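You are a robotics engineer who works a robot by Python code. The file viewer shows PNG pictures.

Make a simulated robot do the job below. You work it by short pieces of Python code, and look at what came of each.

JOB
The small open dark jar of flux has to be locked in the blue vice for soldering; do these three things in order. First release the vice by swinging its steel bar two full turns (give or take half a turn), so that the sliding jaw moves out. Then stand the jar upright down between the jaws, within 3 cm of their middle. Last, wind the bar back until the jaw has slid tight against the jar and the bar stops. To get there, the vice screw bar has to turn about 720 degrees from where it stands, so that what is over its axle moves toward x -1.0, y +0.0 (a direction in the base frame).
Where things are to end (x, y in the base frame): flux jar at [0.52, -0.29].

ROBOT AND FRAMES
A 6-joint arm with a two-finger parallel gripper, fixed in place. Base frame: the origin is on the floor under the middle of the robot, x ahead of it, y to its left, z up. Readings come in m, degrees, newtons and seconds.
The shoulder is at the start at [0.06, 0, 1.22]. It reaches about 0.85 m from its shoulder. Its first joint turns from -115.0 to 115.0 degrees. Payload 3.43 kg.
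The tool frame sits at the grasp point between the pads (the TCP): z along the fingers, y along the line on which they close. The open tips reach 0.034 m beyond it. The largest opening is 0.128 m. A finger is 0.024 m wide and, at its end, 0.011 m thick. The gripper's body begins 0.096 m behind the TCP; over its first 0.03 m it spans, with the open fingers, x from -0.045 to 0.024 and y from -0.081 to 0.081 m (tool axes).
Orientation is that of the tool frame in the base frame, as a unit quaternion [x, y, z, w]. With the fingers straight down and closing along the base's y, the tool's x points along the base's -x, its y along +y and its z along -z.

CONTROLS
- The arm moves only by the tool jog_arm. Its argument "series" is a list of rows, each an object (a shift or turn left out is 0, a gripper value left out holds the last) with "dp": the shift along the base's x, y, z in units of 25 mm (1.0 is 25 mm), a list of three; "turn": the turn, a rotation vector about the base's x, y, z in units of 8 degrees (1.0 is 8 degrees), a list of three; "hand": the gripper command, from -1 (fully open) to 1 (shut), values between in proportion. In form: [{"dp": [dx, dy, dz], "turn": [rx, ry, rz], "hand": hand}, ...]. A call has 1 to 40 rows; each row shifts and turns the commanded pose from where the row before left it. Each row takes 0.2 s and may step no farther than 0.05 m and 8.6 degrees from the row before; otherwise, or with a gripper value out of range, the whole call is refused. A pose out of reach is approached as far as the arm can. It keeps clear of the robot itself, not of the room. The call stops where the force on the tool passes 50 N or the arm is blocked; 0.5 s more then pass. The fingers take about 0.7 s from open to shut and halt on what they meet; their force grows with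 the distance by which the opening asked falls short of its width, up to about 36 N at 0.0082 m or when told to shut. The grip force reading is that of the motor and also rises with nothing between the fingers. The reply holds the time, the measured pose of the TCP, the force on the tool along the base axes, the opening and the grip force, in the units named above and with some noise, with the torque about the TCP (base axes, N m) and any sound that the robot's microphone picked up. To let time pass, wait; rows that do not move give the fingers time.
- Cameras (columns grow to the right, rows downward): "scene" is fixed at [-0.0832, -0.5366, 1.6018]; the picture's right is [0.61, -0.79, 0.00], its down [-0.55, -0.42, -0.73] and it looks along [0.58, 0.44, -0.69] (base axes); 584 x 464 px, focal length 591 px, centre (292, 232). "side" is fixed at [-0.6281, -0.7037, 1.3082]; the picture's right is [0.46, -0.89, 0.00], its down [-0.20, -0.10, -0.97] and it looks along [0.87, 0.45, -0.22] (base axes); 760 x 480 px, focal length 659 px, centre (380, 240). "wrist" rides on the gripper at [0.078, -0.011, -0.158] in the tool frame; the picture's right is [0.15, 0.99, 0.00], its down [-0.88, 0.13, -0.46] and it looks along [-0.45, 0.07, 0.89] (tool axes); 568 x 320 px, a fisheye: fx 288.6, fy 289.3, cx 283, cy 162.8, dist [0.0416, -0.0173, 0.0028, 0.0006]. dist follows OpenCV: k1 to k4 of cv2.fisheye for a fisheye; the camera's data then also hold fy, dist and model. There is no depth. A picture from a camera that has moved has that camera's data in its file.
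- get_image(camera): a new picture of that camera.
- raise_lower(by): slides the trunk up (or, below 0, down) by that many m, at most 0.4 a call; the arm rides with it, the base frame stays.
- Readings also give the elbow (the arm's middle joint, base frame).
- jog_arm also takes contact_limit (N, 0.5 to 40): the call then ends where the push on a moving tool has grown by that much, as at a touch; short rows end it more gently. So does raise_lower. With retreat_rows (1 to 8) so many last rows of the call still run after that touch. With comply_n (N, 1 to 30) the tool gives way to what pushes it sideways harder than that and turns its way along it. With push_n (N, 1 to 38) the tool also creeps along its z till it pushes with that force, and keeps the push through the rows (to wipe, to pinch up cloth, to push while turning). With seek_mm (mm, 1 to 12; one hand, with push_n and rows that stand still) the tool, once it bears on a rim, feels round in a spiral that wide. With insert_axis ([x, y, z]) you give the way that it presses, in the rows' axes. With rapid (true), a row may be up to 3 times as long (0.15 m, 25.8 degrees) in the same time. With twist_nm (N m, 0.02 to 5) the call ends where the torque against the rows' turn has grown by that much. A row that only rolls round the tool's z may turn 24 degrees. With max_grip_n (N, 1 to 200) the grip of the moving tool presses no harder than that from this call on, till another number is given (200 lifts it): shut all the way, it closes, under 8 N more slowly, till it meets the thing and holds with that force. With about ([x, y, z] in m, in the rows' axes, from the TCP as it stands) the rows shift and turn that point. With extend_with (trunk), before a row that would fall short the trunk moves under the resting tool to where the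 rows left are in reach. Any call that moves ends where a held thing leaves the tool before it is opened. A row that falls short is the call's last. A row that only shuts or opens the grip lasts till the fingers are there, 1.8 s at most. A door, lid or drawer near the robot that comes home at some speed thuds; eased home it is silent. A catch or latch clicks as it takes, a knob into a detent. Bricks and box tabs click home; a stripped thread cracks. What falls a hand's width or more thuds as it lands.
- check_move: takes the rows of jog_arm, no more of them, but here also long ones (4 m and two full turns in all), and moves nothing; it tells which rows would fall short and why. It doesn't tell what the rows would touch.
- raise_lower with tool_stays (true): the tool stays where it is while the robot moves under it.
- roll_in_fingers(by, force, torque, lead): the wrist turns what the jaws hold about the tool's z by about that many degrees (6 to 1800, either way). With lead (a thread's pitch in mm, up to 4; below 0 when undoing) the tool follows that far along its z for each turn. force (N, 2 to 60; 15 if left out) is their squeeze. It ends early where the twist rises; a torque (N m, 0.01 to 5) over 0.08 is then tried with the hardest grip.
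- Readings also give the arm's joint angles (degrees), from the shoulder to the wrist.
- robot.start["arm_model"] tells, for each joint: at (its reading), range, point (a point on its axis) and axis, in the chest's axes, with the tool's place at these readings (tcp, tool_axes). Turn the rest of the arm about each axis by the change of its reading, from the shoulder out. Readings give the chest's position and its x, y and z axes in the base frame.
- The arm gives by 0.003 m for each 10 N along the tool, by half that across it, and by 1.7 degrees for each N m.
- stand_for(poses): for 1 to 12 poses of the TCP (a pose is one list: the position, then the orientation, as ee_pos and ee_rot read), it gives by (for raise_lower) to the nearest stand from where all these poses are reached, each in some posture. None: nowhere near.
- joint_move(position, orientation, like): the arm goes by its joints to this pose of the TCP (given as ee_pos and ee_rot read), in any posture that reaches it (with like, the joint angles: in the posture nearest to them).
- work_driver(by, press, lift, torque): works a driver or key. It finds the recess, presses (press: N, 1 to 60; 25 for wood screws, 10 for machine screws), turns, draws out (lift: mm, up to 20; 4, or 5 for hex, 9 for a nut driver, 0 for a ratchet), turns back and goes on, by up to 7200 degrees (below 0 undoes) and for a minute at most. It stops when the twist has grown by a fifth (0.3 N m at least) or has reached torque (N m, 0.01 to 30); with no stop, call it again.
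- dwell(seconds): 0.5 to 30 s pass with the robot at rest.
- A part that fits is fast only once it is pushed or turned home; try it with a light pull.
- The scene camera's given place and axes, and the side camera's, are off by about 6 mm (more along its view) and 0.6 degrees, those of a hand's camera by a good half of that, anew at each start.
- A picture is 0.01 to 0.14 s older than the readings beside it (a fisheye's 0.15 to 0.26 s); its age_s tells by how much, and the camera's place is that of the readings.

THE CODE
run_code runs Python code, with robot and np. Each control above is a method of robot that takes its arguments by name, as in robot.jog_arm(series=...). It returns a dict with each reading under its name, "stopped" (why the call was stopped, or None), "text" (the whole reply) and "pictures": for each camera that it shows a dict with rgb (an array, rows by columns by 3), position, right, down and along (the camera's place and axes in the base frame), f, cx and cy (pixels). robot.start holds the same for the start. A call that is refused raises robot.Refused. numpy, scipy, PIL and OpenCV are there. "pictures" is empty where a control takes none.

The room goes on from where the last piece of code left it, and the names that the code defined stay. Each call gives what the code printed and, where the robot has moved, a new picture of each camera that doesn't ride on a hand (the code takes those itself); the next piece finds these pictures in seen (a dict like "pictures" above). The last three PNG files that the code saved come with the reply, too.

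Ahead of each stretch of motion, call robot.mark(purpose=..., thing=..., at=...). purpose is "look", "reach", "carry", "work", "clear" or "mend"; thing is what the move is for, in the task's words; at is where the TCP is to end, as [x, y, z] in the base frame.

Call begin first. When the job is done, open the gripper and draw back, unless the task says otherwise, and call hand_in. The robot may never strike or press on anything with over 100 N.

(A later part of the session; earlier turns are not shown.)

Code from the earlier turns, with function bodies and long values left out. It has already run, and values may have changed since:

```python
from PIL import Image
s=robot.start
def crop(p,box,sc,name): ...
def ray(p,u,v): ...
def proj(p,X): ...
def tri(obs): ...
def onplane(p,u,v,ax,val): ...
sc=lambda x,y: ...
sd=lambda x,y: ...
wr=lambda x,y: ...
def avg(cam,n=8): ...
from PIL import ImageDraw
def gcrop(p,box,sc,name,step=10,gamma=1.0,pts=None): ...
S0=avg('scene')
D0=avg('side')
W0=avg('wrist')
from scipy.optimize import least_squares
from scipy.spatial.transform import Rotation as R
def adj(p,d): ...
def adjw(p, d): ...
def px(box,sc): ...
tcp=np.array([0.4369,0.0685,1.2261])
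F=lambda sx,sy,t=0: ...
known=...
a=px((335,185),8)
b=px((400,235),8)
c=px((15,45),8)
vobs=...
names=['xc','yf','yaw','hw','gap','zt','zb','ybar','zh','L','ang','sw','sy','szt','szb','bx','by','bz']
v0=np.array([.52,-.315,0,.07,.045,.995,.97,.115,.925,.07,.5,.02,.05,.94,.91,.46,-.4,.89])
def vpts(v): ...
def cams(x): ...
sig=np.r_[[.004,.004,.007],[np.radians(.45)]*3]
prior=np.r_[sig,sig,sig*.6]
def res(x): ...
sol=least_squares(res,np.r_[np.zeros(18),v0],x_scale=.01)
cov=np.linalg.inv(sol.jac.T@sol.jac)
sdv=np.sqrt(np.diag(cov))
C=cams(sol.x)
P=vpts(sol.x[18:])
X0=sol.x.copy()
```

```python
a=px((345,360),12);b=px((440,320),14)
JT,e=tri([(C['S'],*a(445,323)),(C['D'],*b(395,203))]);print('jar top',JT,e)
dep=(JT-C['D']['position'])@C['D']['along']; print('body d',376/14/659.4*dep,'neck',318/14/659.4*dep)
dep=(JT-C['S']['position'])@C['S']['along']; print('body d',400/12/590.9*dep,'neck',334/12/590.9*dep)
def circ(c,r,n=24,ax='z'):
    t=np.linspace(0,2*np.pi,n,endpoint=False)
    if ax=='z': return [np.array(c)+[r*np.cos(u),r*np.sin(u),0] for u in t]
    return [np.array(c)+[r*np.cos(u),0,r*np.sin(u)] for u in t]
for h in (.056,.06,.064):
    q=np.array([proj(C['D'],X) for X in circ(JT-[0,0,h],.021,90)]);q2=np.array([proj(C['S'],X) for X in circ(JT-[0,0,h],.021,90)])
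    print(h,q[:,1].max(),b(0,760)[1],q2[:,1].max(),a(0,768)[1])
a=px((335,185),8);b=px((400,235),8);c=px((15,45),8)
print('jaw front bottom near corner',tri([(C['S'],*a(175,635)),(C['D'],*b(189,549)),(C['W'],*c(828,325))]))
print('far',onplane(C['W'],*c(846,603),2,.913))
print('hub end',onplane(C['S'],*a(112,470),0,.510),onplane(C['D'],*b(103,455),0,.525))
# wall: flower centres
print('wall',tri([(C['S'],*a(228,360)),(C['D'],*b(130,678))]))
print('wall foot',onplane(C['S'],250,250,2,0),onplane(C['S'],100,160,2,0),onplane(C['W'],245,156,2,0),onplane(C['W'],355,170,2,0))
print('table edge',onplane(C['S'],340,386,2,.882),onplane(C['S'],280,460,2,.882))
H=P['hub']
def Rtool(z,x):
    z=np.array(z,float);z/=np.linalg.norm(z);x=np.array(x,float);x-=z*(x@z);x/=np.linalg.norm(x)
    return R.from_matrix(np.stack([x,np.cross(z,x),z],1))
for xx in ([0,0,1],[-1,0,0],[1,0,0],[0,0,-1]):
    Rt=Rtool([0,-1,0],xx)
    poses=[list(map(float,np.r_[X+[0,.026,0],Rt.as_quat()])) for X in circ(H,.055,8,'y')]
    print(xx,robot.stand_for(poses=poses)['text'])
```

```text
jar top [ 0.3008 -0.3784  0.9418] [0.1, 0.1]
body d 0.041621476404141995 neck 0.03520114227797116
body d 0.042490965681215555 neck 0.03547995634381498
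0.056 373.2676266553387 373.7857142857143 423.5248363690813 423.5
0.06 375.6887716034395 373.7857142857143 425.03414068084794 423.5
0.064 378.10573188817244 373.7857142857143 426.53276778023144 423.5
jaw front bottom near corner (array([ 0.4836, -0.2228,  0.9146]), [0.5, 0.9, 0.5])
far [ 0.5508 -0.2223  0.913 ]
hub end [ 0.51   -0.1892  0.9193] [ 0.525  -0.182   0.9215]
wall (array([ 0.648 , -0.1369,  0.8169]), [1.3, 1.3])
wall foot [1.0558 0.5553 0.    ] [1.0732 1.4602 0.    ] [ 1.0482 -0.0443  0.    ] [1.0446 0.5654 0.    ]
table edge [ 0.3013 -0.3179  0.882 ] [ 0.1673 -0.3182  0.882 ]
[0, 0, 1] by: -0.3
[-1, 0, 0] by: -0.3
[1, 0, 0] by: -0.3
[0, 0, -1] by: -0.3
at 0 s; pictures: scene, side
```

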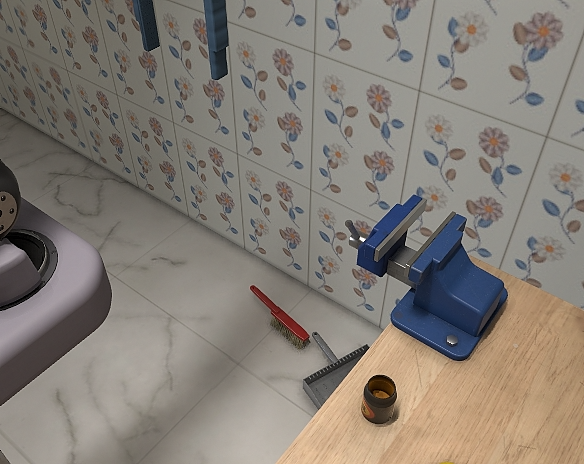

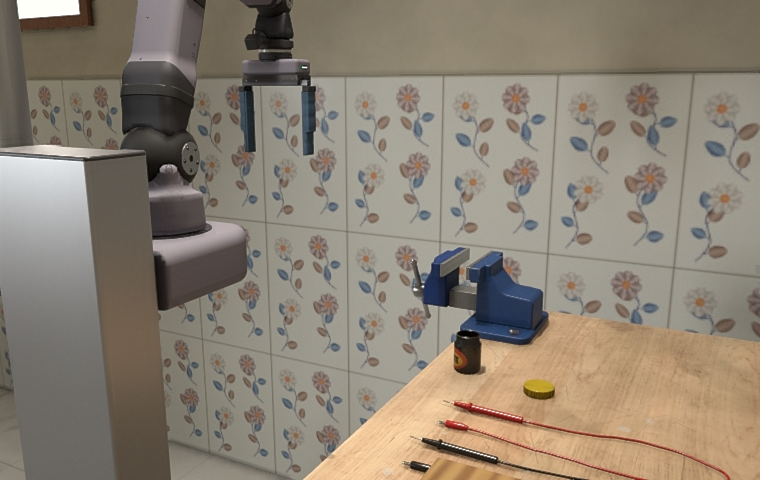

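```python
am=s['arm_model'];idx=[0,1,3,4,5,6]
AT=np.array(am['at'])[idx];RG=np.array(am['range'])[idx];PT=np.array(am['point'])[idx];AX=np.array(am['axis'])[idx]
AX=AX/np.linalg.norm(AX,axis=1)[:,None]
def fk(q,ch,full=False):
    Rm=np.eye(3);t=np.zeros(3);pts=[]
    for i in range(6):
        pts.append(Rm@PT[i]+t+[0,0,ch])
        Ri=R.from_rotvec(AX[i]*np.radians(q[i]-AT[i])).as_matrix()
        t=t+Rm@(PT[i]-Ri@PT[i]);Rm=Rm@Ri
    p=Rm@np.array(am['tcp'])+t+[0,0,ch];Ro=Rm@np.array(am['tool_axes']).T
    return (p,Ro,pts) if full else (p,Ro)
def ik(p,Rt,ch,q0):
    def f(q):
        a,b=fk(q,ch);return np.r_[(a-p)*10,R.from_matrix(b@Rt.as_matrix().T).as_rotvec()]
    r=least_squares(f,q0,x_scale=30);return r.x,np.abs(r.fun).max()
print(RG.T)
for ch in (1.22,1.12,1.02,.92,.85):
  for z in ([0,-1,0],[.17,-1,0],[0,-1,-.17],[.17,-1,-.17]):
    Rt=Rtool(z,[0,0,1]);zz=Rt.apply([0,0,1]);q=np.array([0,40,90,90,90,0.]);Q=[]
    for X in circ(H+[0,-.01,0],.055,8,'y'):
        q,e=ik(X-.034*zz,Rt,ch,q);Q.append(q)
    Q=np.array(Q);print(ch,z,Q.min(0).round(),Q.max(0).round(),round(e,3))
  for p in ([.301,-.378,.94],[.301,-.378,1.08],[.518,-.295,1.08],[.518,-.295,1.0]):
    q,e=ik(np.array(p),Rtool([0,0,-1],[0,1,0]),ch,np.array([40,40,90,0,50,40.]));print('   jar',p,q.round(),round(e,3))
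```

```text
[[-112.  -18.    2. -164. -115. -172.]
 [ 112.  155.  147.  164.  115.  172.]]
1.22 [0, -1, 0] [-10.  78.  25. -84.  93. -44.] [ -8. 110.  83. -80.  96. -14.] 0.0
1.22 [0.17, -1, 0] [-11.  75.  57. 269.  89. -28.] [ -8.  97.  96. 271.  90.  -5.] 0.0
1.22 [0, -1, -0.17] [-10.  70.  49. -78.  83. -39.] [ -8.  95.  91. -78.  87. -15.] 0.0
1.22 [0.17, -1, -0.17] [-10.  66.  69. 271.  81. -28.] [ -8.  87. 103. 273.  81.  -6.] 0.0
   jar [0.301, -0.378, 0.94] [57. 45. 97. -0. 38. 33.] 0.0
   jar [0.301, -0.378, 1.08] [57. 29. 94. -0. 58. 33.] 0.0
   jar [0.518, -0.295, 1.08] [33. 49. 59. -0. 72. 57.] 0.0
   jar [0.518, -0.295, 1.0] [33. 54. 64. -0. 62. 57.] 0.0
1.12 [0, -1, 0] [-10.  61.  61. -84.  93. -39.] [ -8.  84.  97. -80.  95. -17.] 0.0
1.12 [0.17, -1, 0] [-11.  57.  78. 269.  89. -29.] [ -8.  77. 109. 271.  90.  -9.] 0.0
1.12 [0, -1, -0.17] [-10.  53.  68. -78.  84. -41.] [ -8.  75. 102. -78.  88. -20.] 0.0
1.12 [0.17, -1, -0.17] [-10.  49.  84. 272.  81. -32.] [ -8.  69. 113. 274.  81. -12.] 0.0
   jar [0.301, -0.378, 0.94] [57. 32. 96. -0. 52. 33.] 0.0
   jar [0.301, -0.378, 1.08] [57. 23. 83. -0. 74. 33.] 0.0
   jar [0.518, -0.295, 1.08] [33. 47. 43. -0. 90. 57.] 0.0
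   jar [0.518, -0.295, 1.0] [33. 48. 57. -0. 75. 57.] 0.0
1.02 [0, -1, 0] [-10.  45.  72. -84.  94. -44.] [ -8.  67. 105. -81.  96. -24.] 0.0
1.02 [0.17, -1, 0] [-11.  39.  88. 269.  89. -37.] [ -8.  60. 117. 271.  90. -17.] 0.0
1.02 [0, -1, -0.17] [-10.  38.  75. -78.  86. -49.] [ -8.  59. 107. -77.  90. -29.] 0.0
1.02 [0.17, -1, -0.17] [-10.  32.  90. 273.  81. -43.] [ -8.  53. 119. 275.  82. -22.] 0.0
   jar [0.301, -0.378, 0.94] [57. 25. 88. -0. 67. 33.] 0.0
   jar [0.301, -0.378, 1.08] [57. 23. 64. -0. 93. 33.] 0.0
   jar [0.518, -0.295, 1.08] [ 33.  53.  13.  -0. 109.  57.] 0.073
   jar [0.518, -0.295, 1.0] [33. 49. 37. -0. 95. 57.] 0.0
0.92 [0, -1, 0] [-10.  31.  75. -85.  96. -56.] [ -8.  53. 108. -82.  97. -35.] 0.0
0.92 [0.17, -1, 0] [-11.  24.  91. 269.  89. -49.] [ -8.  45. 120. 271.  91. -29.] 0.0
0.92 [0, -1, -0.17] [-10.  26.  74. -78.  89. -62.] [ -8.  47. 107. -76.  92. -41.] 0.0
0.92 [0.17, -1, -0.17] [-10.  19.  90. 275.  82. -57.] [ -8.  39. 119. 277.  84. -36.] 0.0
   jar [0.301, -0.378, 0.94] [57. 22. 73. -0. 85. 33.] 0.0
   jar [0.301, -0.378, 1.08] [ 57.  40.  13.  -0. 125.  33.] 0.015
   jar [0.518, -0.295, 1.08] [ 33.  43.  13.  -0. 106.  57.] 0.254
   jar [0.518, -0.295, 1.0] [ 33.  51.  13.  -0. 109.  57.] 0.106
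0.85 [0, -1, 0] [-10.  24.  73. -87.  97. -66.] [ -8.  45. 106. -83.  98. -44.] 0.0
0.85 [0.17, -1, 0] [-11.  16.  89. 269.  89. -60.] [ -8.  37. 118. 271.  91. -39.] 0.0
0.85 [0, -1, -0.17] [-10.  20.  69. -78.  91. -72.] [ -8.  41. 103. -77.  95. -51.] 0.0
0.85 [0.17, -1, -0.17] [-10.  12.  86. 277.  83. -68.] [ -8.  32. 114. 278.  85. -48.] 0.0
   jar [0.301, -0.378, 0.94] [ 57.  25.  56.  -0. 100.  33.] 0.0
   jar [0.301, -0.378, 1.08] [ 57.  33.  13.  -0. 121.  33.] 0.191
   jar [0.518, -0.295, 1.08] [ 33.  37.  13.  -0. 103.  57.] 0.401
   jar [0.518, -0.295, 1.0] [ 33.  44.  13.  -0. 107.  57.] 0.234
at 0 s; pictures: none, as the robot has not moved
```

```python
def rows_from(poses,p0,R0,hands=None):
    rows=[];p=np.array(p0,float);Rc=R0
    for i,(q,Rq) in enumerate(poses):
        r={'dp':[float(v) for v in (np.array(q)-p)/.025],'turn':[float(v) for v in np.degrees((Rq*Rc.inv()).as_rotvec())/8]}
        if hands is not None and hands[i] is not None: r['hand']=float(hands[i])
        rows.append(r);p=np.array(q,float);Rc=Rq
    return rows
R0=R.from_quat([0,1,0,0]);p0=np.array([0.4369,0.0685,1.2261])
RC=Rtool([0,-1,0],[-1,0,0])
def crank(phi,y,r=.053): 
    f=np.radians(phi);return np.array([H[0]-r*np.sin(f),y,H[2]+r*np.cos(f)])
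ytcp=H[1]-.010+.034
poses=[(crank(-8,ytcp+.04),RC),(crank(-8,ytcp),RC)]+[(crank(f,ytcp),RC) for f in range(15,375,30)]
for dz in (0,):
    r=robot.check_move(series=rows_from(poses,p0,R0));print(r['text'])
for ch in (1.22,1.12):
    q=AT.copy()
    for t in np.linspace(0,1,7):
        q,e=ik(p0-[0,0,1.22-ch]+(poses[0][0]-p0+[0,0,1.22-ch])*t,R.from_rotvec([-np.pi/2*t,0,0])*R0,ch,q);print(ch,q.round(),round(e,3))
    for p,Rq in poses[2::2]:
        q,e=ik(p,Rq,ch,q);print('  ',q.round(),round(e,3))
```

```text
every row is in reach
1.22 [-10.   9.  94.  -0.  78.  10.] 0.0
1.22 [-14.  14.  96. -15.  74.  19.] 0.0
1.22 [-17.  22.  97. -30.  72.  29.] 0.0
1.22 [-19.  33.  97. -44.  74.  41.] 0.0
1.22 [-19.  46.  94. -57.  78.  52.] 0.0
1.22 [-17.  63.  85. -68.  86.  59.] 0.0
1.22 [-13.  82.  69. -78.  97.  61.] 0.0
   [ -9.  78.  78. -82.  94.  67.] 0.0
   [-10.  82.  82. -80.  93.  75.] 0.0
   [-10.  94.  67. -81.  93.  71.] 0.0
   [ -9. 105.  41. -83.  95.  56.] 0.0
   [ -8. 105.  30. -84.  96.  46.] 0.0
   [ -8.  88.  57. -83.  95.  55.] 0.0
1.12 [-10.   9.  94.  -0.  78.  10.] 0.0
1.12 [-14.  14.  93. -15.  77.  18.] 0.0
1.12 [-17.  20.  94. -29.  77.  27.] 0.0
1.12 [-19.  28.  95. -43.  79.  36.] 0.0
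1.12 [-19.  38.  94. -56.  83.  45.] 0.0
1.12 [-17.  50.  90. -68.  89.  52.] 0.0
1.12 [-13.  65.  82. -79.  97.  57.] 0.0
   [ -9.  61.  91. -82.  94.  62.] 0.0
   [-10.  64.  97. -81.  93.  71.] 0.0
   [-10.  74.  87. -81.  93.  71.] 0.0
   [ -9.  82.  69. -82.  94.  61.] 0.0
   [ -8.  81.  60. -84.  95.  52.] 0.0
   [ -8.  70.  73. -83.  95.  53.] 0.0
at 0 s; pictures: scene, side
```

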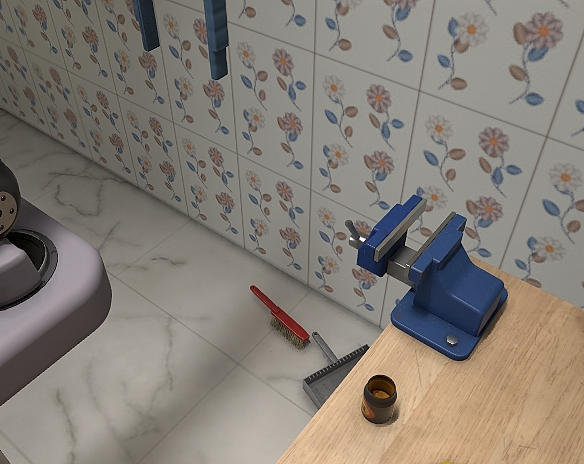

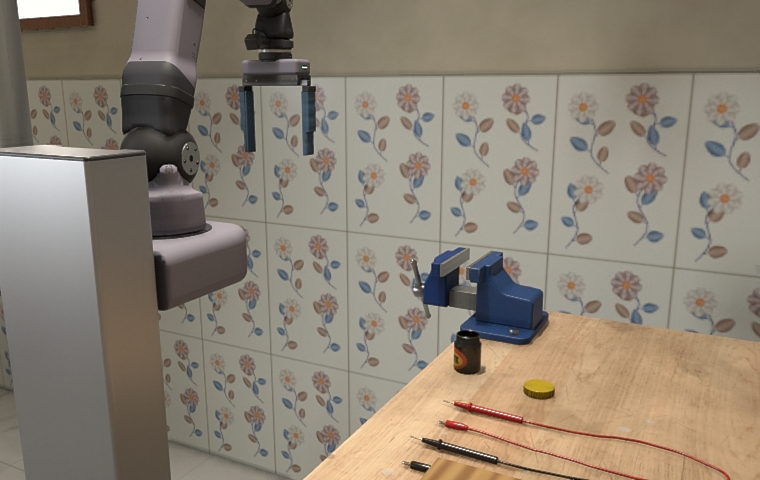

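```python
def smooth(t): return t*t*(3-2*t)
def brief(r):
    print({k:r[k] for k in ['stopped','t','ee_pos','ee_rot','ft_force','moment','gripper_width','gripper_force','joint angles','chest position'] if k in r})
pre=crank(-8,ytcp+.04)
robot.mark(purpose='reach',thing='vice screw bar',at=[float(v) for v in crank(-8,ytcp)])
r=robot.raise_lower(by=-0.1);brief(r)
p=np.array(r['ee_pos']);Rm=R.from_quat(r['ee_rot'])
N=17;rv=(RC*Rm.inv()).as_rotvec()
ctrl=np.array([pre[0]-.01,pre[1]+.07,pre[2]+.02])
poses=[];hands=[]
for i in range(1,N+1):
    t=smooth(i/N)
    poses.append(((1-t)**2*p+2*t*(1-t)*ctrl+t*t*pre,R.from_rotvec(rv*t)*Rm));hands.append(min(1,-1+2*i/8))
r=robot.jog_arm(series=rows_from(poses,p,Rm,hands));print(r['text']);last=r
W1=avg('wrist',4);S1=avg('scene',4);D1=avg('side',4)
def corr(p,k): return adjw(p,X0[{'S':0,'D':6,'W':12}[k]:][:6])
cw=corr(W1,'W')
gcrop(W1,(134,20,434,260),4,'a.png',step=20,gamma=.7,pts=[proj(cw,X) for X in P.values()])
```

```text
{'stopped': None, 't': 1.8, 'ee_pos': [0.4378, 0.0683, 1.1258], 'ee_rot': [0.001, 1.0, 0.001, 0.001], 'ft_force': [0.1, -0.3, 0.3], 'moment': [-0.02, -0.01, -0.01], 'gripper_width': 0.1283, 'gripper_force': 0.0, 'joint angles': [-10.3, 8.8, 0.0, 94.0, 0.0, 77.2, 10.3], 'chest position': [-0.0007, 0.0001, 1.122]}
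t: 5.6
ee_pos: [0.5255, -0.139, 0.9824]
ee_rot: [0.002, 0.708, -0.706, -0.002]
ft_force: [0.3, 0.1, 0.2]
moment: [-0.01, 0.02, 0.03]
gripper_width: 0.0
gripper_force: 28.1
joint angles: [-13.5, 64.9, 0.0, 81.6, -78.4, 97.5, 57.3]
elbow: [0.3332, 0.0687, 1.2177]
joints allow a turn about the tool's z of: [110.0, -230.0]
trunk travel left (down, up): [-0.8, 0.19]
chest position: [-0.0005, 0.0003, 1.1219]
chest axes: [[1.0, 0.0, -0.0001], [0.0, 1.0, -0.0001], [0.0001, 0.0001, 1.0]]
at 6 s; pictures: scene, side, a.png
```

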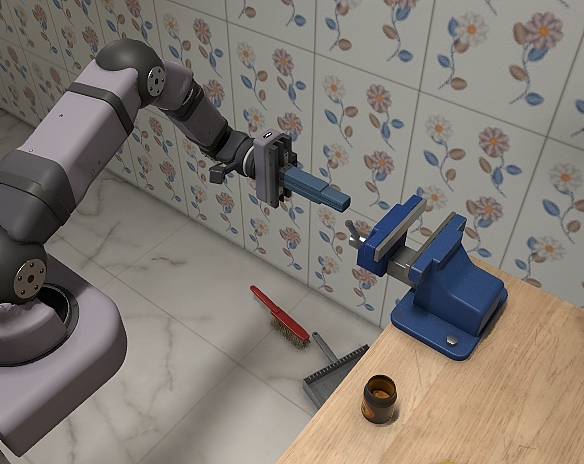

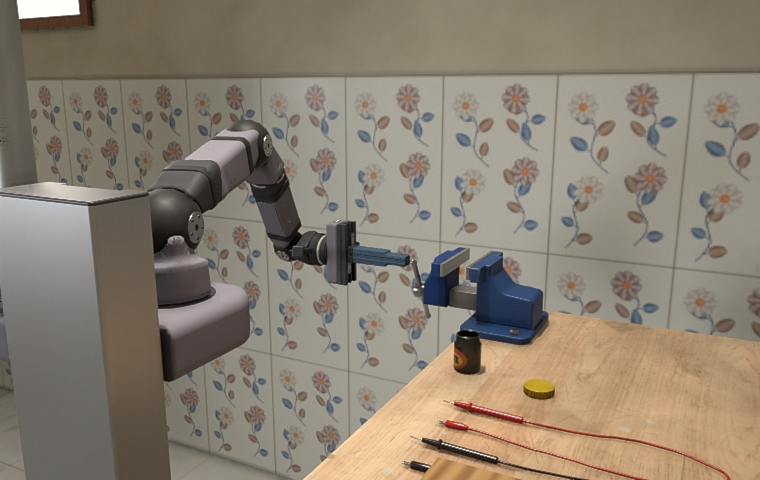

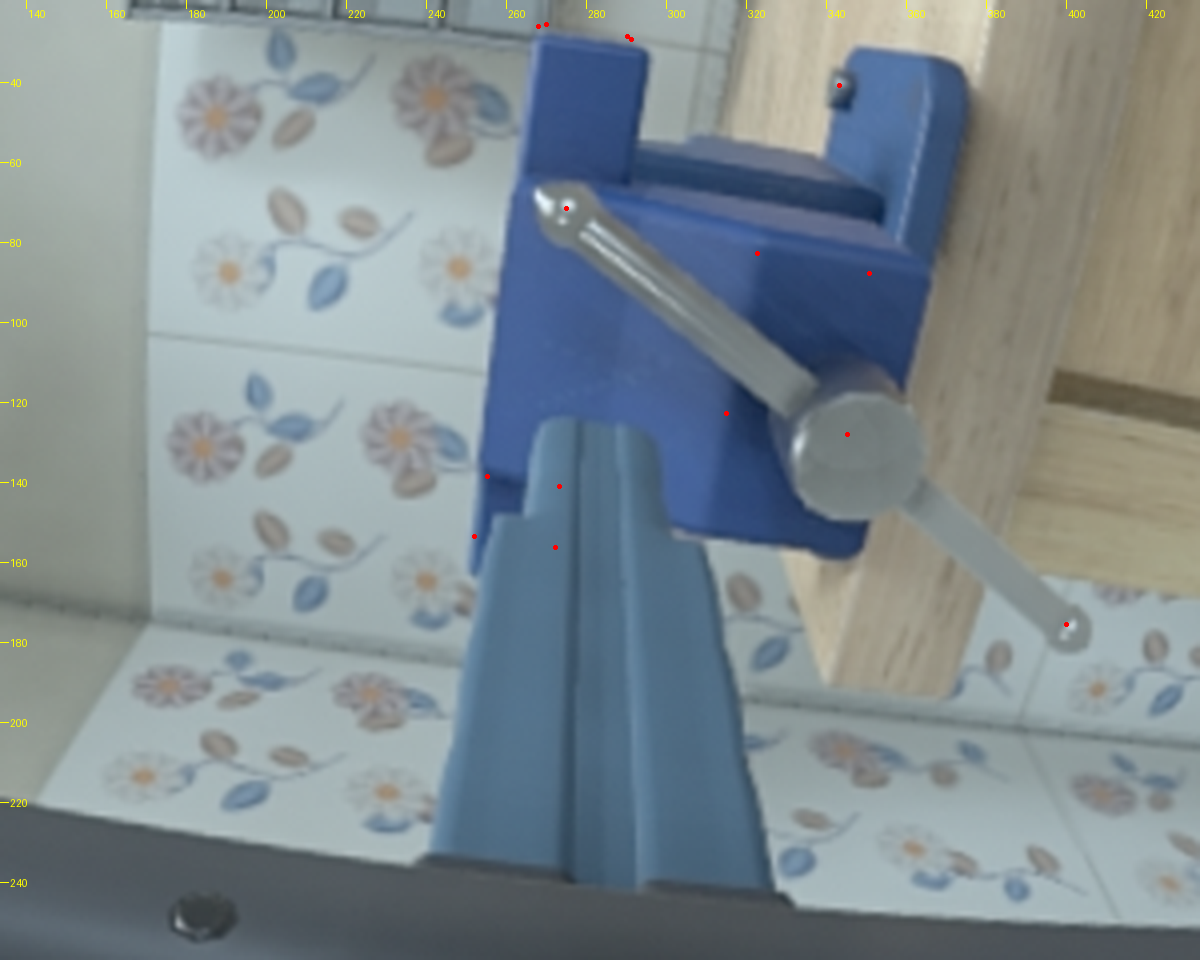

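```python
w=px((134,20),4)
extra=[(W1,'bt',w(564,213)),(W1,'bb',w(1066,628)),(W1,'bolt',w(840,88))]
def res2(x):
    P=vpts(x[18:]);r=[res(x)]
    for p,k,uv in extra: r.append((proj(adjw(p,x[12:18]),P[k])-uv)/.6)
    return np.concatenate(r)
sol=least_squares(res2,X0,x_scale=.01);X0=sol.x.copy();C=cams(X0);P=vpts(X0[18:]);print(sol.cost,dict(zip(names,X0[18:].round(4))),P['hub'])
cw=corr(W1,'W')
print('hub end centre',[onplane(cw,*w(856,456),1,y) for y in (-.192,-.188)])
print('ball d',np.linalg.norm(onplane(cw,*w(564,181),1,-.203)-onplane(cw,*w(564,246),1,-.203)))
tp=np.array(last['ee_pos']);Rl=R.from_quat(last['ee_rot'])
tips=[tp+Rl.apply([sx*.012,sy*.011,.034]) for sx in (-1,1) for sy in (-1,1)]
gcrop(S1,(300,175,400,275),9,'a.png',gamma=.7,pts=[proj(C['S'],X) for X in tips+[P['bt'],P['hub']]])
gcrop(D1,(370,235,470,335),9,'b.png',gamma=.7,pts=[proj(C['D'],X) for X in tips+[P['bt'],P['hub'],P['bb']]])
```

```text
23.685292887836667 {'xc': np.float64(0.5183), 'yf': np.float64(-0.3193), 'yaw': np.float64(-0.0078), 'hw': np.float64(0.0701), 'gap': np.float64(0.0447), 'zt': np.float64(1.0074), 'zb': np.float64(0.9842), 'ybar': np.float64(0.1166), 'zh': np.float64(0.9299), 'L': np.float64(0.0744), 'ang': np.float64(0.5228), 'sw': np.float64(0.022), 'sy': np.float64(0.0488), 'szt': np.float64(0.9444), 'szb': np.float64(0.9144), 'bx': np.float64(0.4531), 'by': np.float64(-0.408), 'bz': np.float64(0.9027)} [ 0.5192 -0.2028  0.9299]
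hub end centre [array([ 0.5191, -0.192 ,  0.9301]), array([ 0.5177, -0.188 ,  0.9313])]
ball d 0.012773491574920593
at 6 s; pictures: a.png, b.png
```

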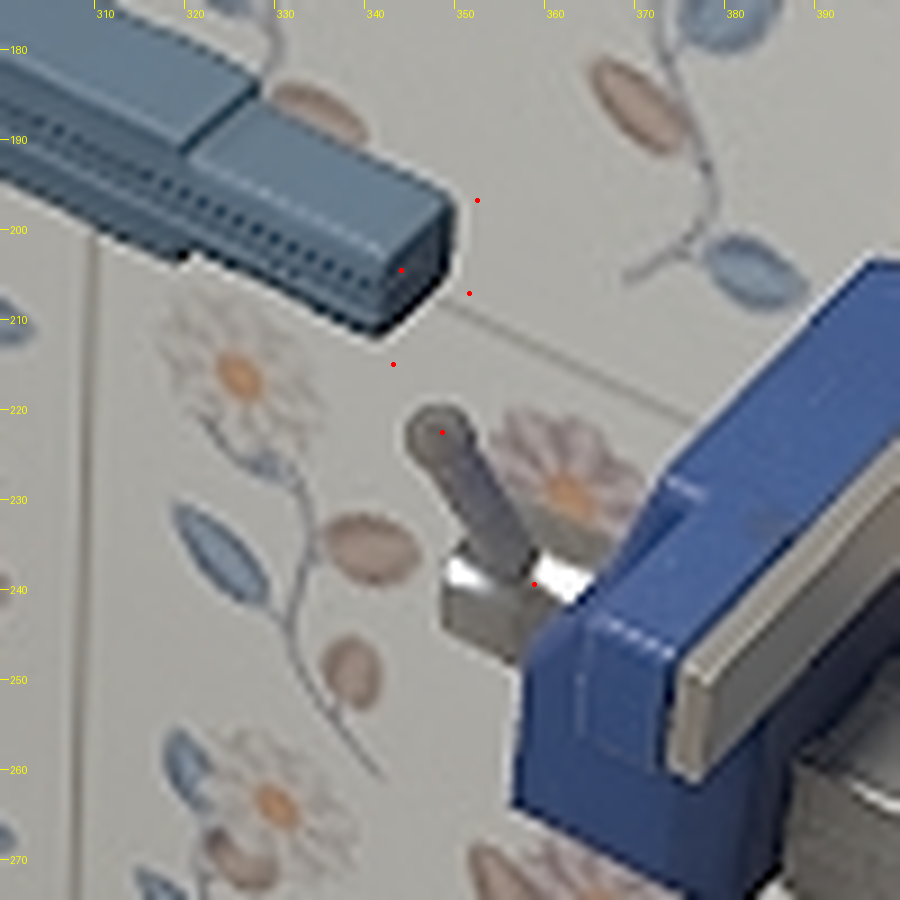

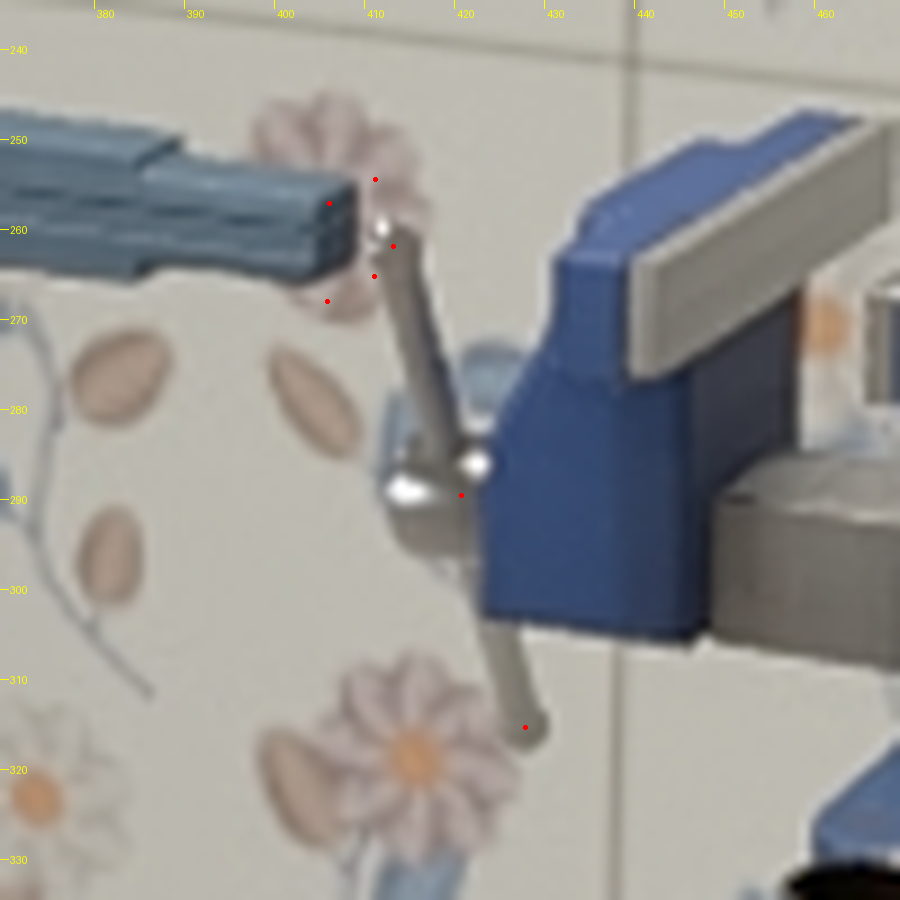

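```python
a=px((300,175),9);b=px((370,235),9)
tipobs=[('S',(1,-1),a(385,258)),('S',(-1,-1),a(456,194)),('S',(-1,1),a(452,275)),('S',(1,1),a(378,340)),
('D',(1,-1),b(318,195)),('D',(-1,-1),b(357,180)),('D',(-1,1),b(356,256)),('D',(1,1),b(315,285))]
tp1=tp.copy();Rl1=Rl
def res3(x):
    Lt,hw,ht=x[-3:];x=x[:-3];C=cams(x);P=vpts(x[18:]);r=[x[:18]/prior]
    for cn,X,uv in known:
        X=X.copy();X[2]=tcp[2]-Lt;X[0]=tcp[0]+np.sign(X[0]-tcp[0])*hw
        r.append((proj(C[cn],X)-uv)/.7)
    for cn,k,uv in vobs: r.append((proj(C[cn],P[k])-uv)/.6)
    for p,k,uv in extra: r.append((proj(adjw(p,x[12:18]),P[k])-uv)/.6)
    for cn,(sx,sy),uv in tipobs: r.append((proj(C[cn],tp1+Rl1.apply([sx*hw,sy*ht,Lt]))-uv)/.6)
    return np.concatenate(r)
sol=least_squares(res3,np.r_[X0,.034,.012,.01],x_scale=.01);X3=sol.x.copy();X0=X3[:-3];C=cams(X0);P=vpts(X0[18:])
sdv=np.sqrt(np.diag(np.linalg.inv(sol.jac.T@sol.jac)))
print(sol.cost,X3[-3:],sdv[-3:],X0[:18].reshape(3,6));print({n:round(float(v),4) for n,v in zip(names,X0[18:])},P['hub'])
a=px((335,185),8);b=px((400,235),8);c=px((15,45),8)
print('jaw front',tri([(C['S'],*a(175,635)),(C['D'],*b(189,549)),(C['W'],*c(828,325)),(corr(W1,'W'),*w(932,268))]))
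a=px((345,360),12);b=px((440,320),14)
JT,e=tri([(C['S'],*a(445,323)),(C['D'],*b(395,203))]);print('jar top',JT,e)
```

```text
31.333255401176825 [0.0325 0.0116 0.0096] [0.0008 0.0002 0.0004] [[-0.0028  0.0014 -0.0159 -0.0105 -0.0053 -0.0033]
 [ 0.0003 -0.0022 -0.002   0.0025  0.0042  0.0012]
 [-0.0001 -0.0028 -0.0034 -0.      0.0016 -0.0001]]
{'xc': 0.519, 'yf': -0.3225, 'yaw': -0.0097, 'hw': 0.0707, 'gap': 0.0451, 'zt': 1.0059, 'zb': 0.9826, 'ybar': 0.1177, 'zh': 0.9284, 'L': 0.0755, 'ang': 0.5239, 'sw': 0.0222, 'sy': 0.0493, 'szt': 0.9421, 'szb': 0.912, 'bx': 0.4528, 'by': -0.412, 'bz': 0.9007} [ 0.5202 -0.2047  0.9284]
jaw front (array([ 0.4845, -0.2247,  0.9125]), [0.6, 0.8, 0.5, 0.1])
jar top [ 0.2999 -0.3814  0.94  ] [0.1, 0.1]
at 6 s; pictures: none, as the robot has not moved
```

```python
H=np.array([0.520,-0.2045,0.9285]);ytcp=-0.1815;PITCH=0.004
p=np.array(last['ee_pos']);Rm=R.from_quat(last['ee_rot'])
tgt=crank(-5,ytcp)
poses=[(p+(tgt-p)*t,RC) for t in (.2,.5,.8,1.0)]
robot.mark(purpose='reach',thing='vice screw bar',at=[float(v) for v in tgt])
r=robot.jog_arm(series=rows_from(poses,p,Rm));brief(r);last=r
if r['stopped'] is None and np.linalg.norm(r['ft_force'])<4:
    poses=[(crank(f,ytcp+PITCH*max(0,f-10)/360),RC) for f in range(0,45,5)]
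    robot.mark(purpose='work',thing='vice screw bar',at=[float(v) for v in poses[-1][0]])
    r=robot.jog_arm(series=rows_from(poses,tgt,RC),contact_limit=25);print(r['text']);last=r
cmd=poses[-1][0];print(cmd)
W2=avg('wrist',3)
gcrop(W2,(134,20,484,300),3,'a.png',step=20,gamma=.7)
```

```text
{'stopped': None, 't': 6.7, 'ee_pos': [0.5235, -0.1811, 0.9811], 'ee_rot': [0.004, -0.706, 0.708, 0.001], 'ft_force': [-0.9, 0.0, -0.4], 'moment': [-0.01, -0.01, 0.01], 'gripper_width': 0.0, 'gripper_force': 28.0, 'joint angles': [-8.6, 63.7, 0.0, 85.3, -82.9, 94.5, 58.9], 'chest position': [-0.0006, 0.0002, 1.1219]}
t: 9.0
ee_pos: [0.4858, -0.1811, 0.968]
ee_rot: [0.005, -0.706, 0.708, -0.001]
ft_force: [2.2, -0.5, 0.4]
moment: [-0.05, -0.03, 0.07]
gripper_width: 0.0
gripper_force: 28.1
joint angles: [-9.4, 61.8, 0.0, 94.9, -81.8, 93.8, 66.5]
elbow: [0.3349, 0.0442, 1.2315]
joints allow a turn about the tool's z of: [100.0, -230.0]
trunk travel left (down, up): [-0.8, 0.19]
chest position: [-0.0004, 0.0002, 1.1219]
chest axes: [[1.0, 0.0, -0.0002], [0.0, 1.0, 0.0], [0.0002, 0.0, 1.0]]
[ 0.4859 -0.1812  0.9691]
at 9 s; pictures: scene, side, a.png
```

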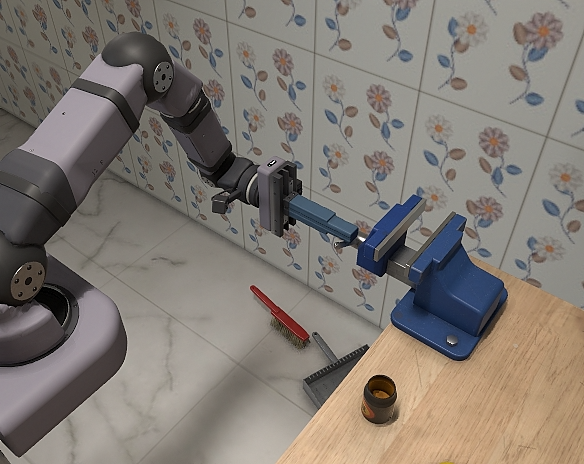

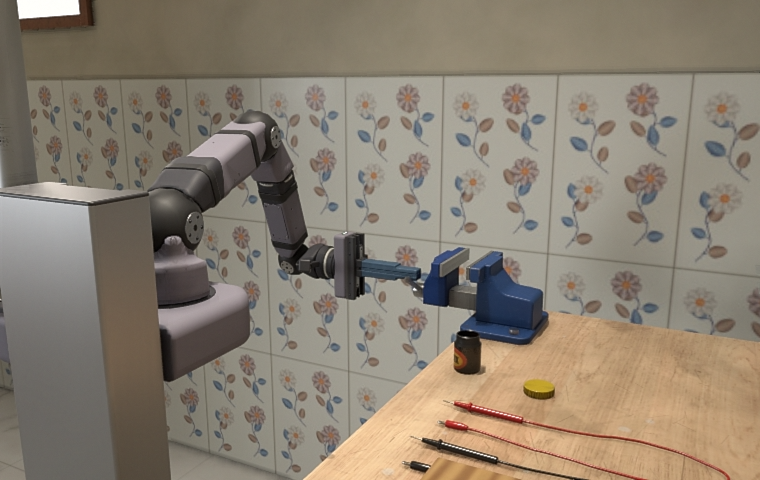

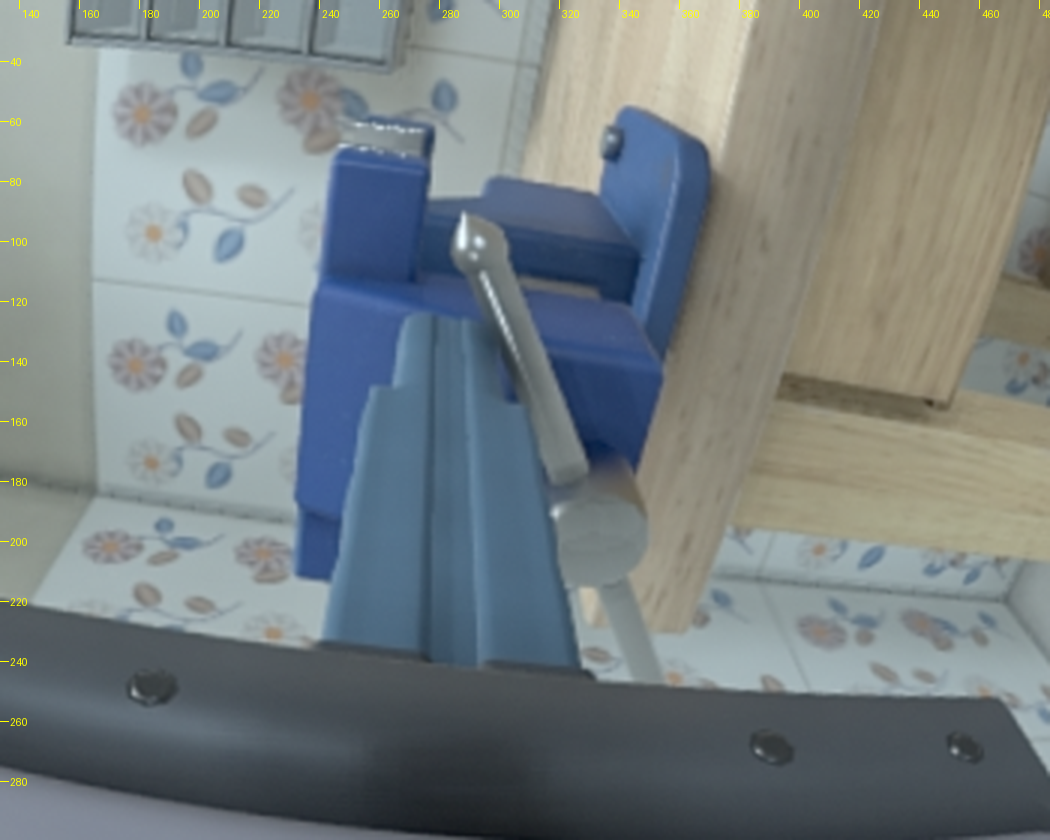

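```python
def ramp(f0,f1,vmax=15):
    n=int(np.ceil(abs(f1-f0)/vmax))+2
    wv=np.ones(n);wv[0]=wv[-1]=.35;wv[1]=wv[-2]=.7
    return f0+(f1-f0)*np.cumsum(wv)/wv.sum()
poses=[(crank(f,ytcp+PITCH*(f-10)/360),RC) for f in ramp(40,371,14)]
robot.mark(purpose='work',thing='vice screw bar',at=[float(v) for v in poses[-1][0]])
r=robot.jog_arm(series=rows_from(poses,cmd,RC));print(r['text']);last=r
cmd=poses[-1][0];print(cmd)
W3=avg('wrist',3);S3=avg('scene',6);D3=avg('side',6)
gcrop(W3,(134,20,484,300),3,'a.png',step=20,gamma=.7,pts=[proj(corr(W3,'W'),P[k]+[0,.004,0]) for k in ('bt','bb','hub')])
gcrop(S3,(335,185,485,305),8,'b.png',gamma=.7,pts=[proj(C['S'],P[k]+[0,d,0]) for k in ('mnt','mft','mnb','bt') for d in (0,.004,.008)])
gcrop(D3,(400,235,555,350),8,'c.png',gamma=.7,pts=[proj(C['D'],P[k]+[0,d,0]) for k in ('mnt','mft','mnb','bb') for d in (0,.004,.008)])
```

```text
t: 14.6
ee_pos: [0.511, -0.1772, 0.9818]
ee_rot: [0.002, -0.706, 0.708, -0.004]
ft_force: [2.1, 0.8, -1.3]
moment: [0.01, -0.03, 0.05]
gripper_width: 0.0
gripper_force: 28.1
joint angles: [-9.4, 62.1, 0.0, 89.3, -82.2, 94.4, 61.8]
elbow: [0.3361, 0.0442, 1.2319]
joints allow a turn about the tool's z of: [110.0, -230.0]
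trunk travel left (down, up): [-0.8, 0.19]
chest position: [-0.0002, 0.0003, 1.1219]
chest axes: [[1.0, 0.0, -0.0004], [0.0, 1.0, -0.0001], [0.0004, 0.0001, 1.0]]
[ 0.5099 -0.1775  0.9805]
at 15 s; pictures: scene, side, a.png, b.png, c.png
```

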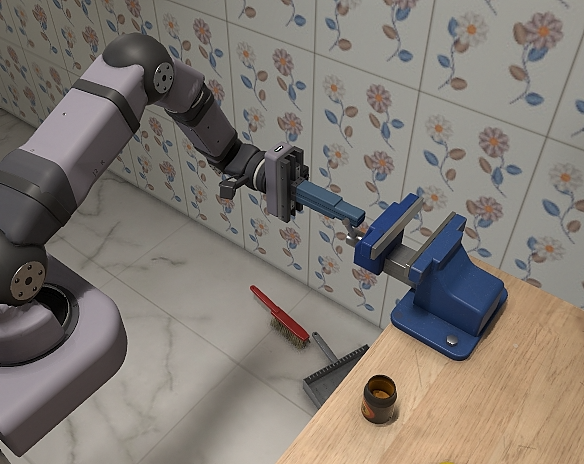

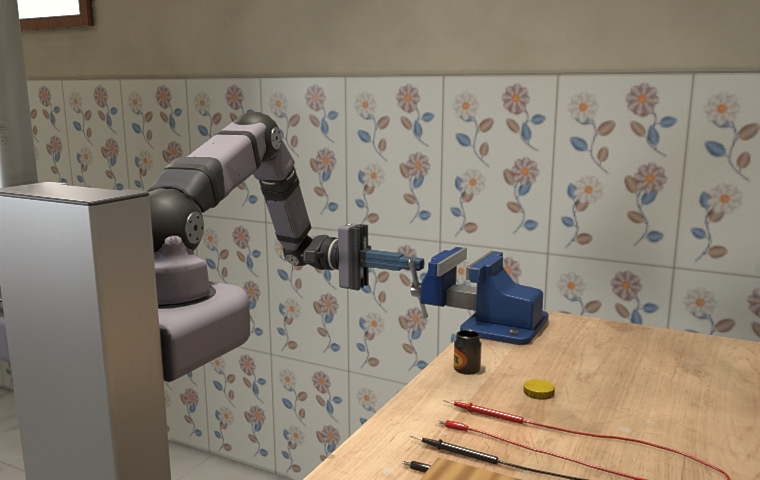

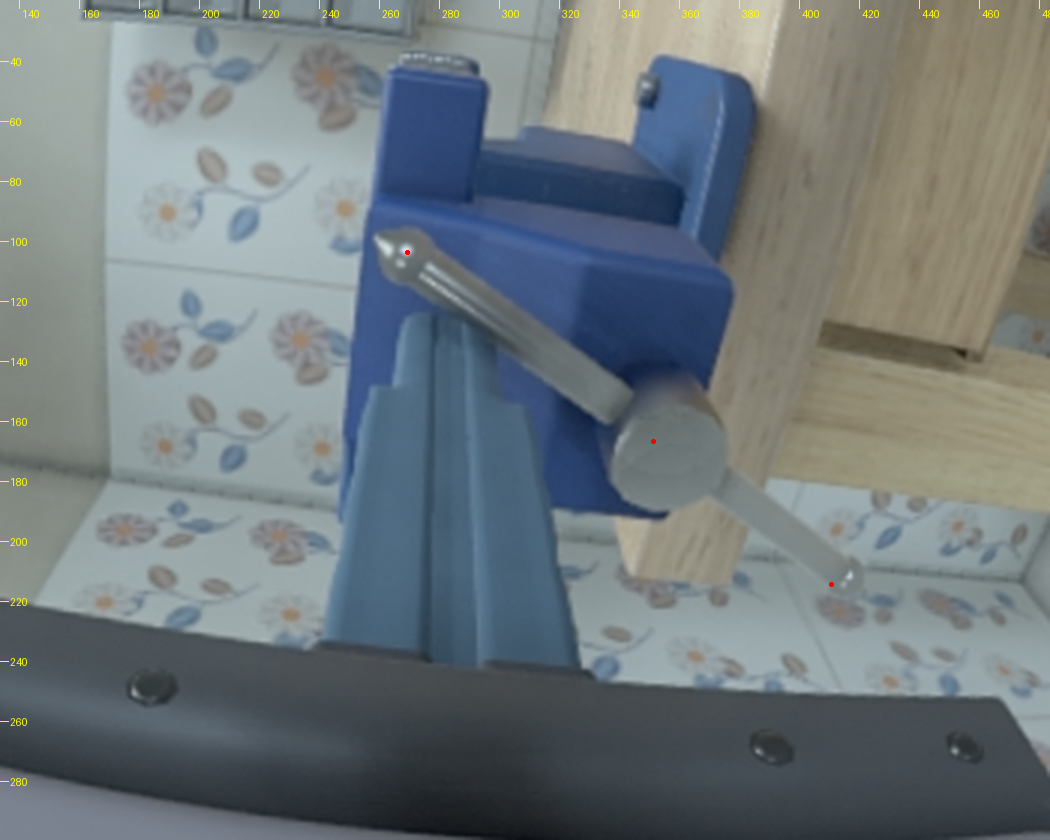

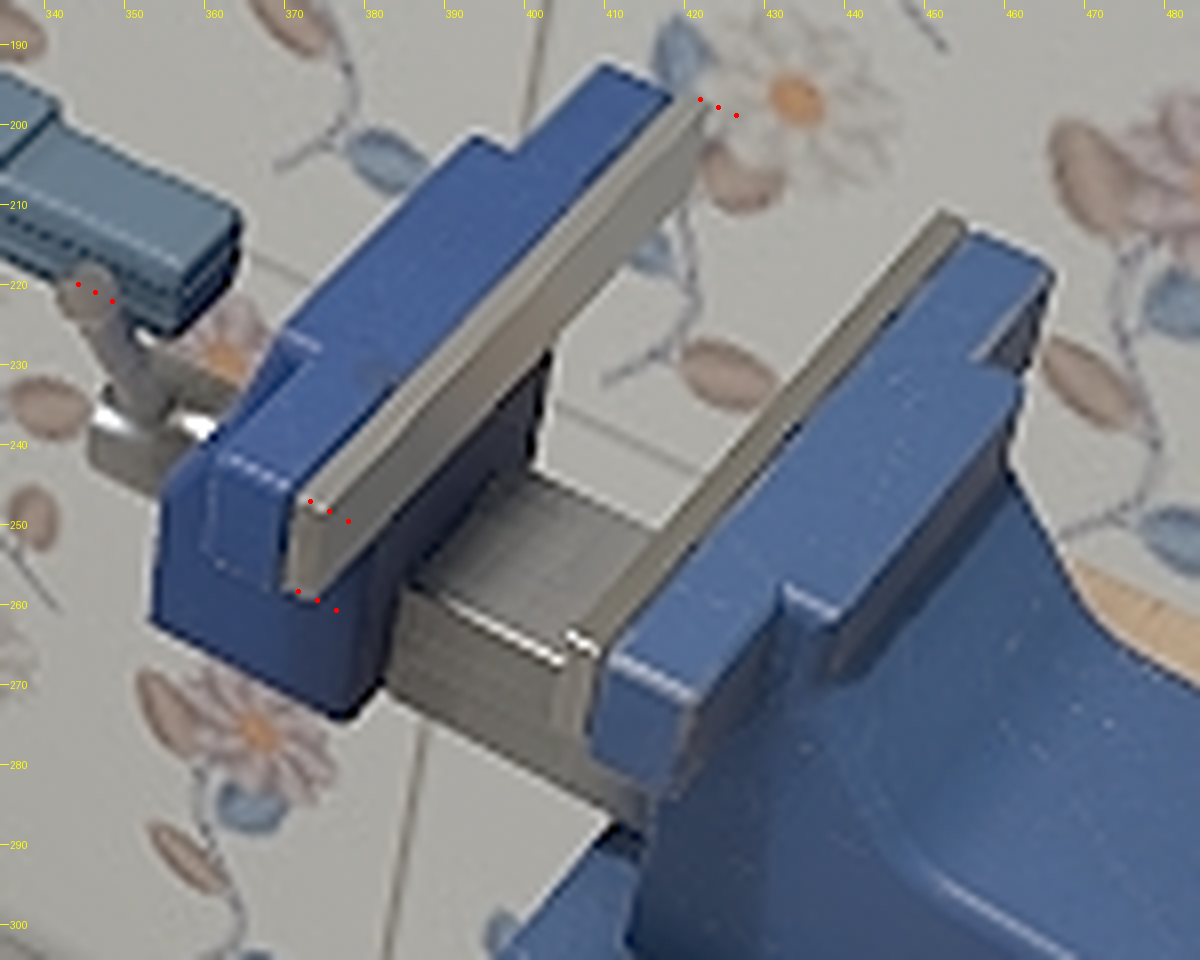

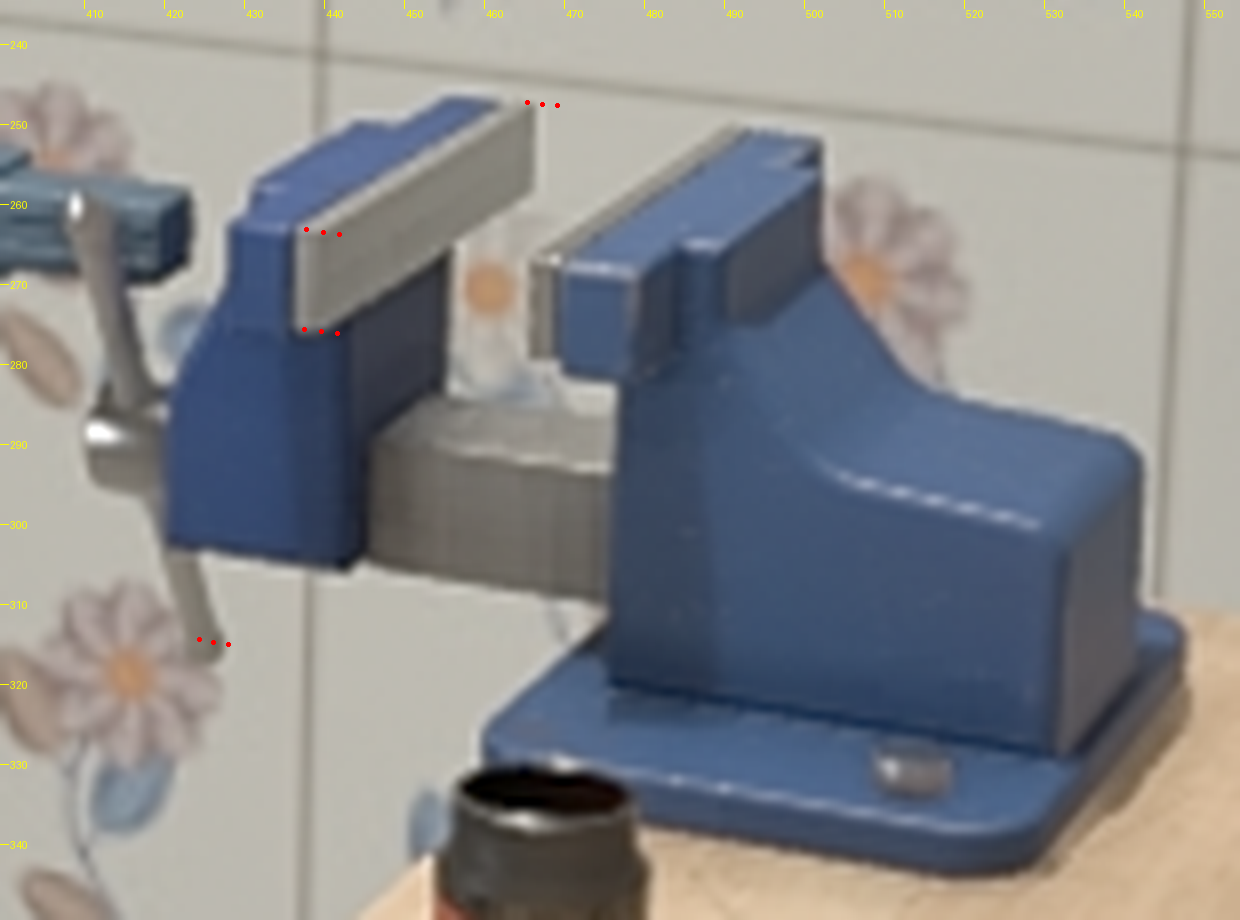

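```python
PITCH=0.0058
yb=lambda f:ytcp+PITCH*(f-12)/360
fs=ramp(371,733,15)
y0=cmd[1]
poses=[(crank(f,yb(f)+(y0-yb(371))*max(0,1-(f-371)/90)),RC) for f in fs]
robot.mark(purpose='work',thing='vice screw bar',at=[float(v) for v in poses[-1][0]])
r=robot.jog_arm(series=rows_from(poses,cmd,RC));print(r['text']);last=r
cmd=poses[-1][0];print(cmd)
W4=avg('wrist',3);S4=avg('scene',6);D4=avg('side',6)
gcrop(W4,(134,20,484,300),3,'a.png',step=20,gamma=.7,pts=[proj(corr(W4,'W'),P[k]+[0,.0116,0]) for k in ('bt','bb','hub')])
gcrop(S4,(335,185,485,305),8,'b.png',gamma=.7,pts=[proj(C['S'],P[k]+[0,d,0]) for k in ('mnt','mft','mnb','bt') for d in (0,.012)])
gcrop(D4,(400,235,555,350),8,'c.png',gamma=.7,pts=[proj(C['D'],P[k]+[0,d,0]) for k in ('mnt','mft','mnb','bb') for d in (0,.012)])
```

```text
t: 20.4
ee_pos: [0.5087, -0.167, 0.98]
ee_rot: [0.002, -0.706, 0.708, -0.004]
ft_force: [2.3, -0.8, -1.0]
moment: [-0.01, 0.0, 0.04]
gripper_width: 0.0
gripper_force: 28.0
joint angles: [-10.7, 62.1, 0.0, 89.5, -81.1, 95.0, 62.1]
elbow: [0.3332, 0.0532, 1.2303]
joints allow a turn about the tool's z of: [110.0, -230.0]
trunk travel left (down, up): [-0.8, 0.19]
chest position: [-0.0003, 0.0001, 1.122]
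chest axes: [[1.0, 0.0, -0.0003], [0.0, 1.0, 0.0001], [0.0003, -0.0001, 1.0]]
[ 0.5081 -0.1699  0.9801]
at 20 s; pictures: scene, side, a.png, b.png, c.png
```

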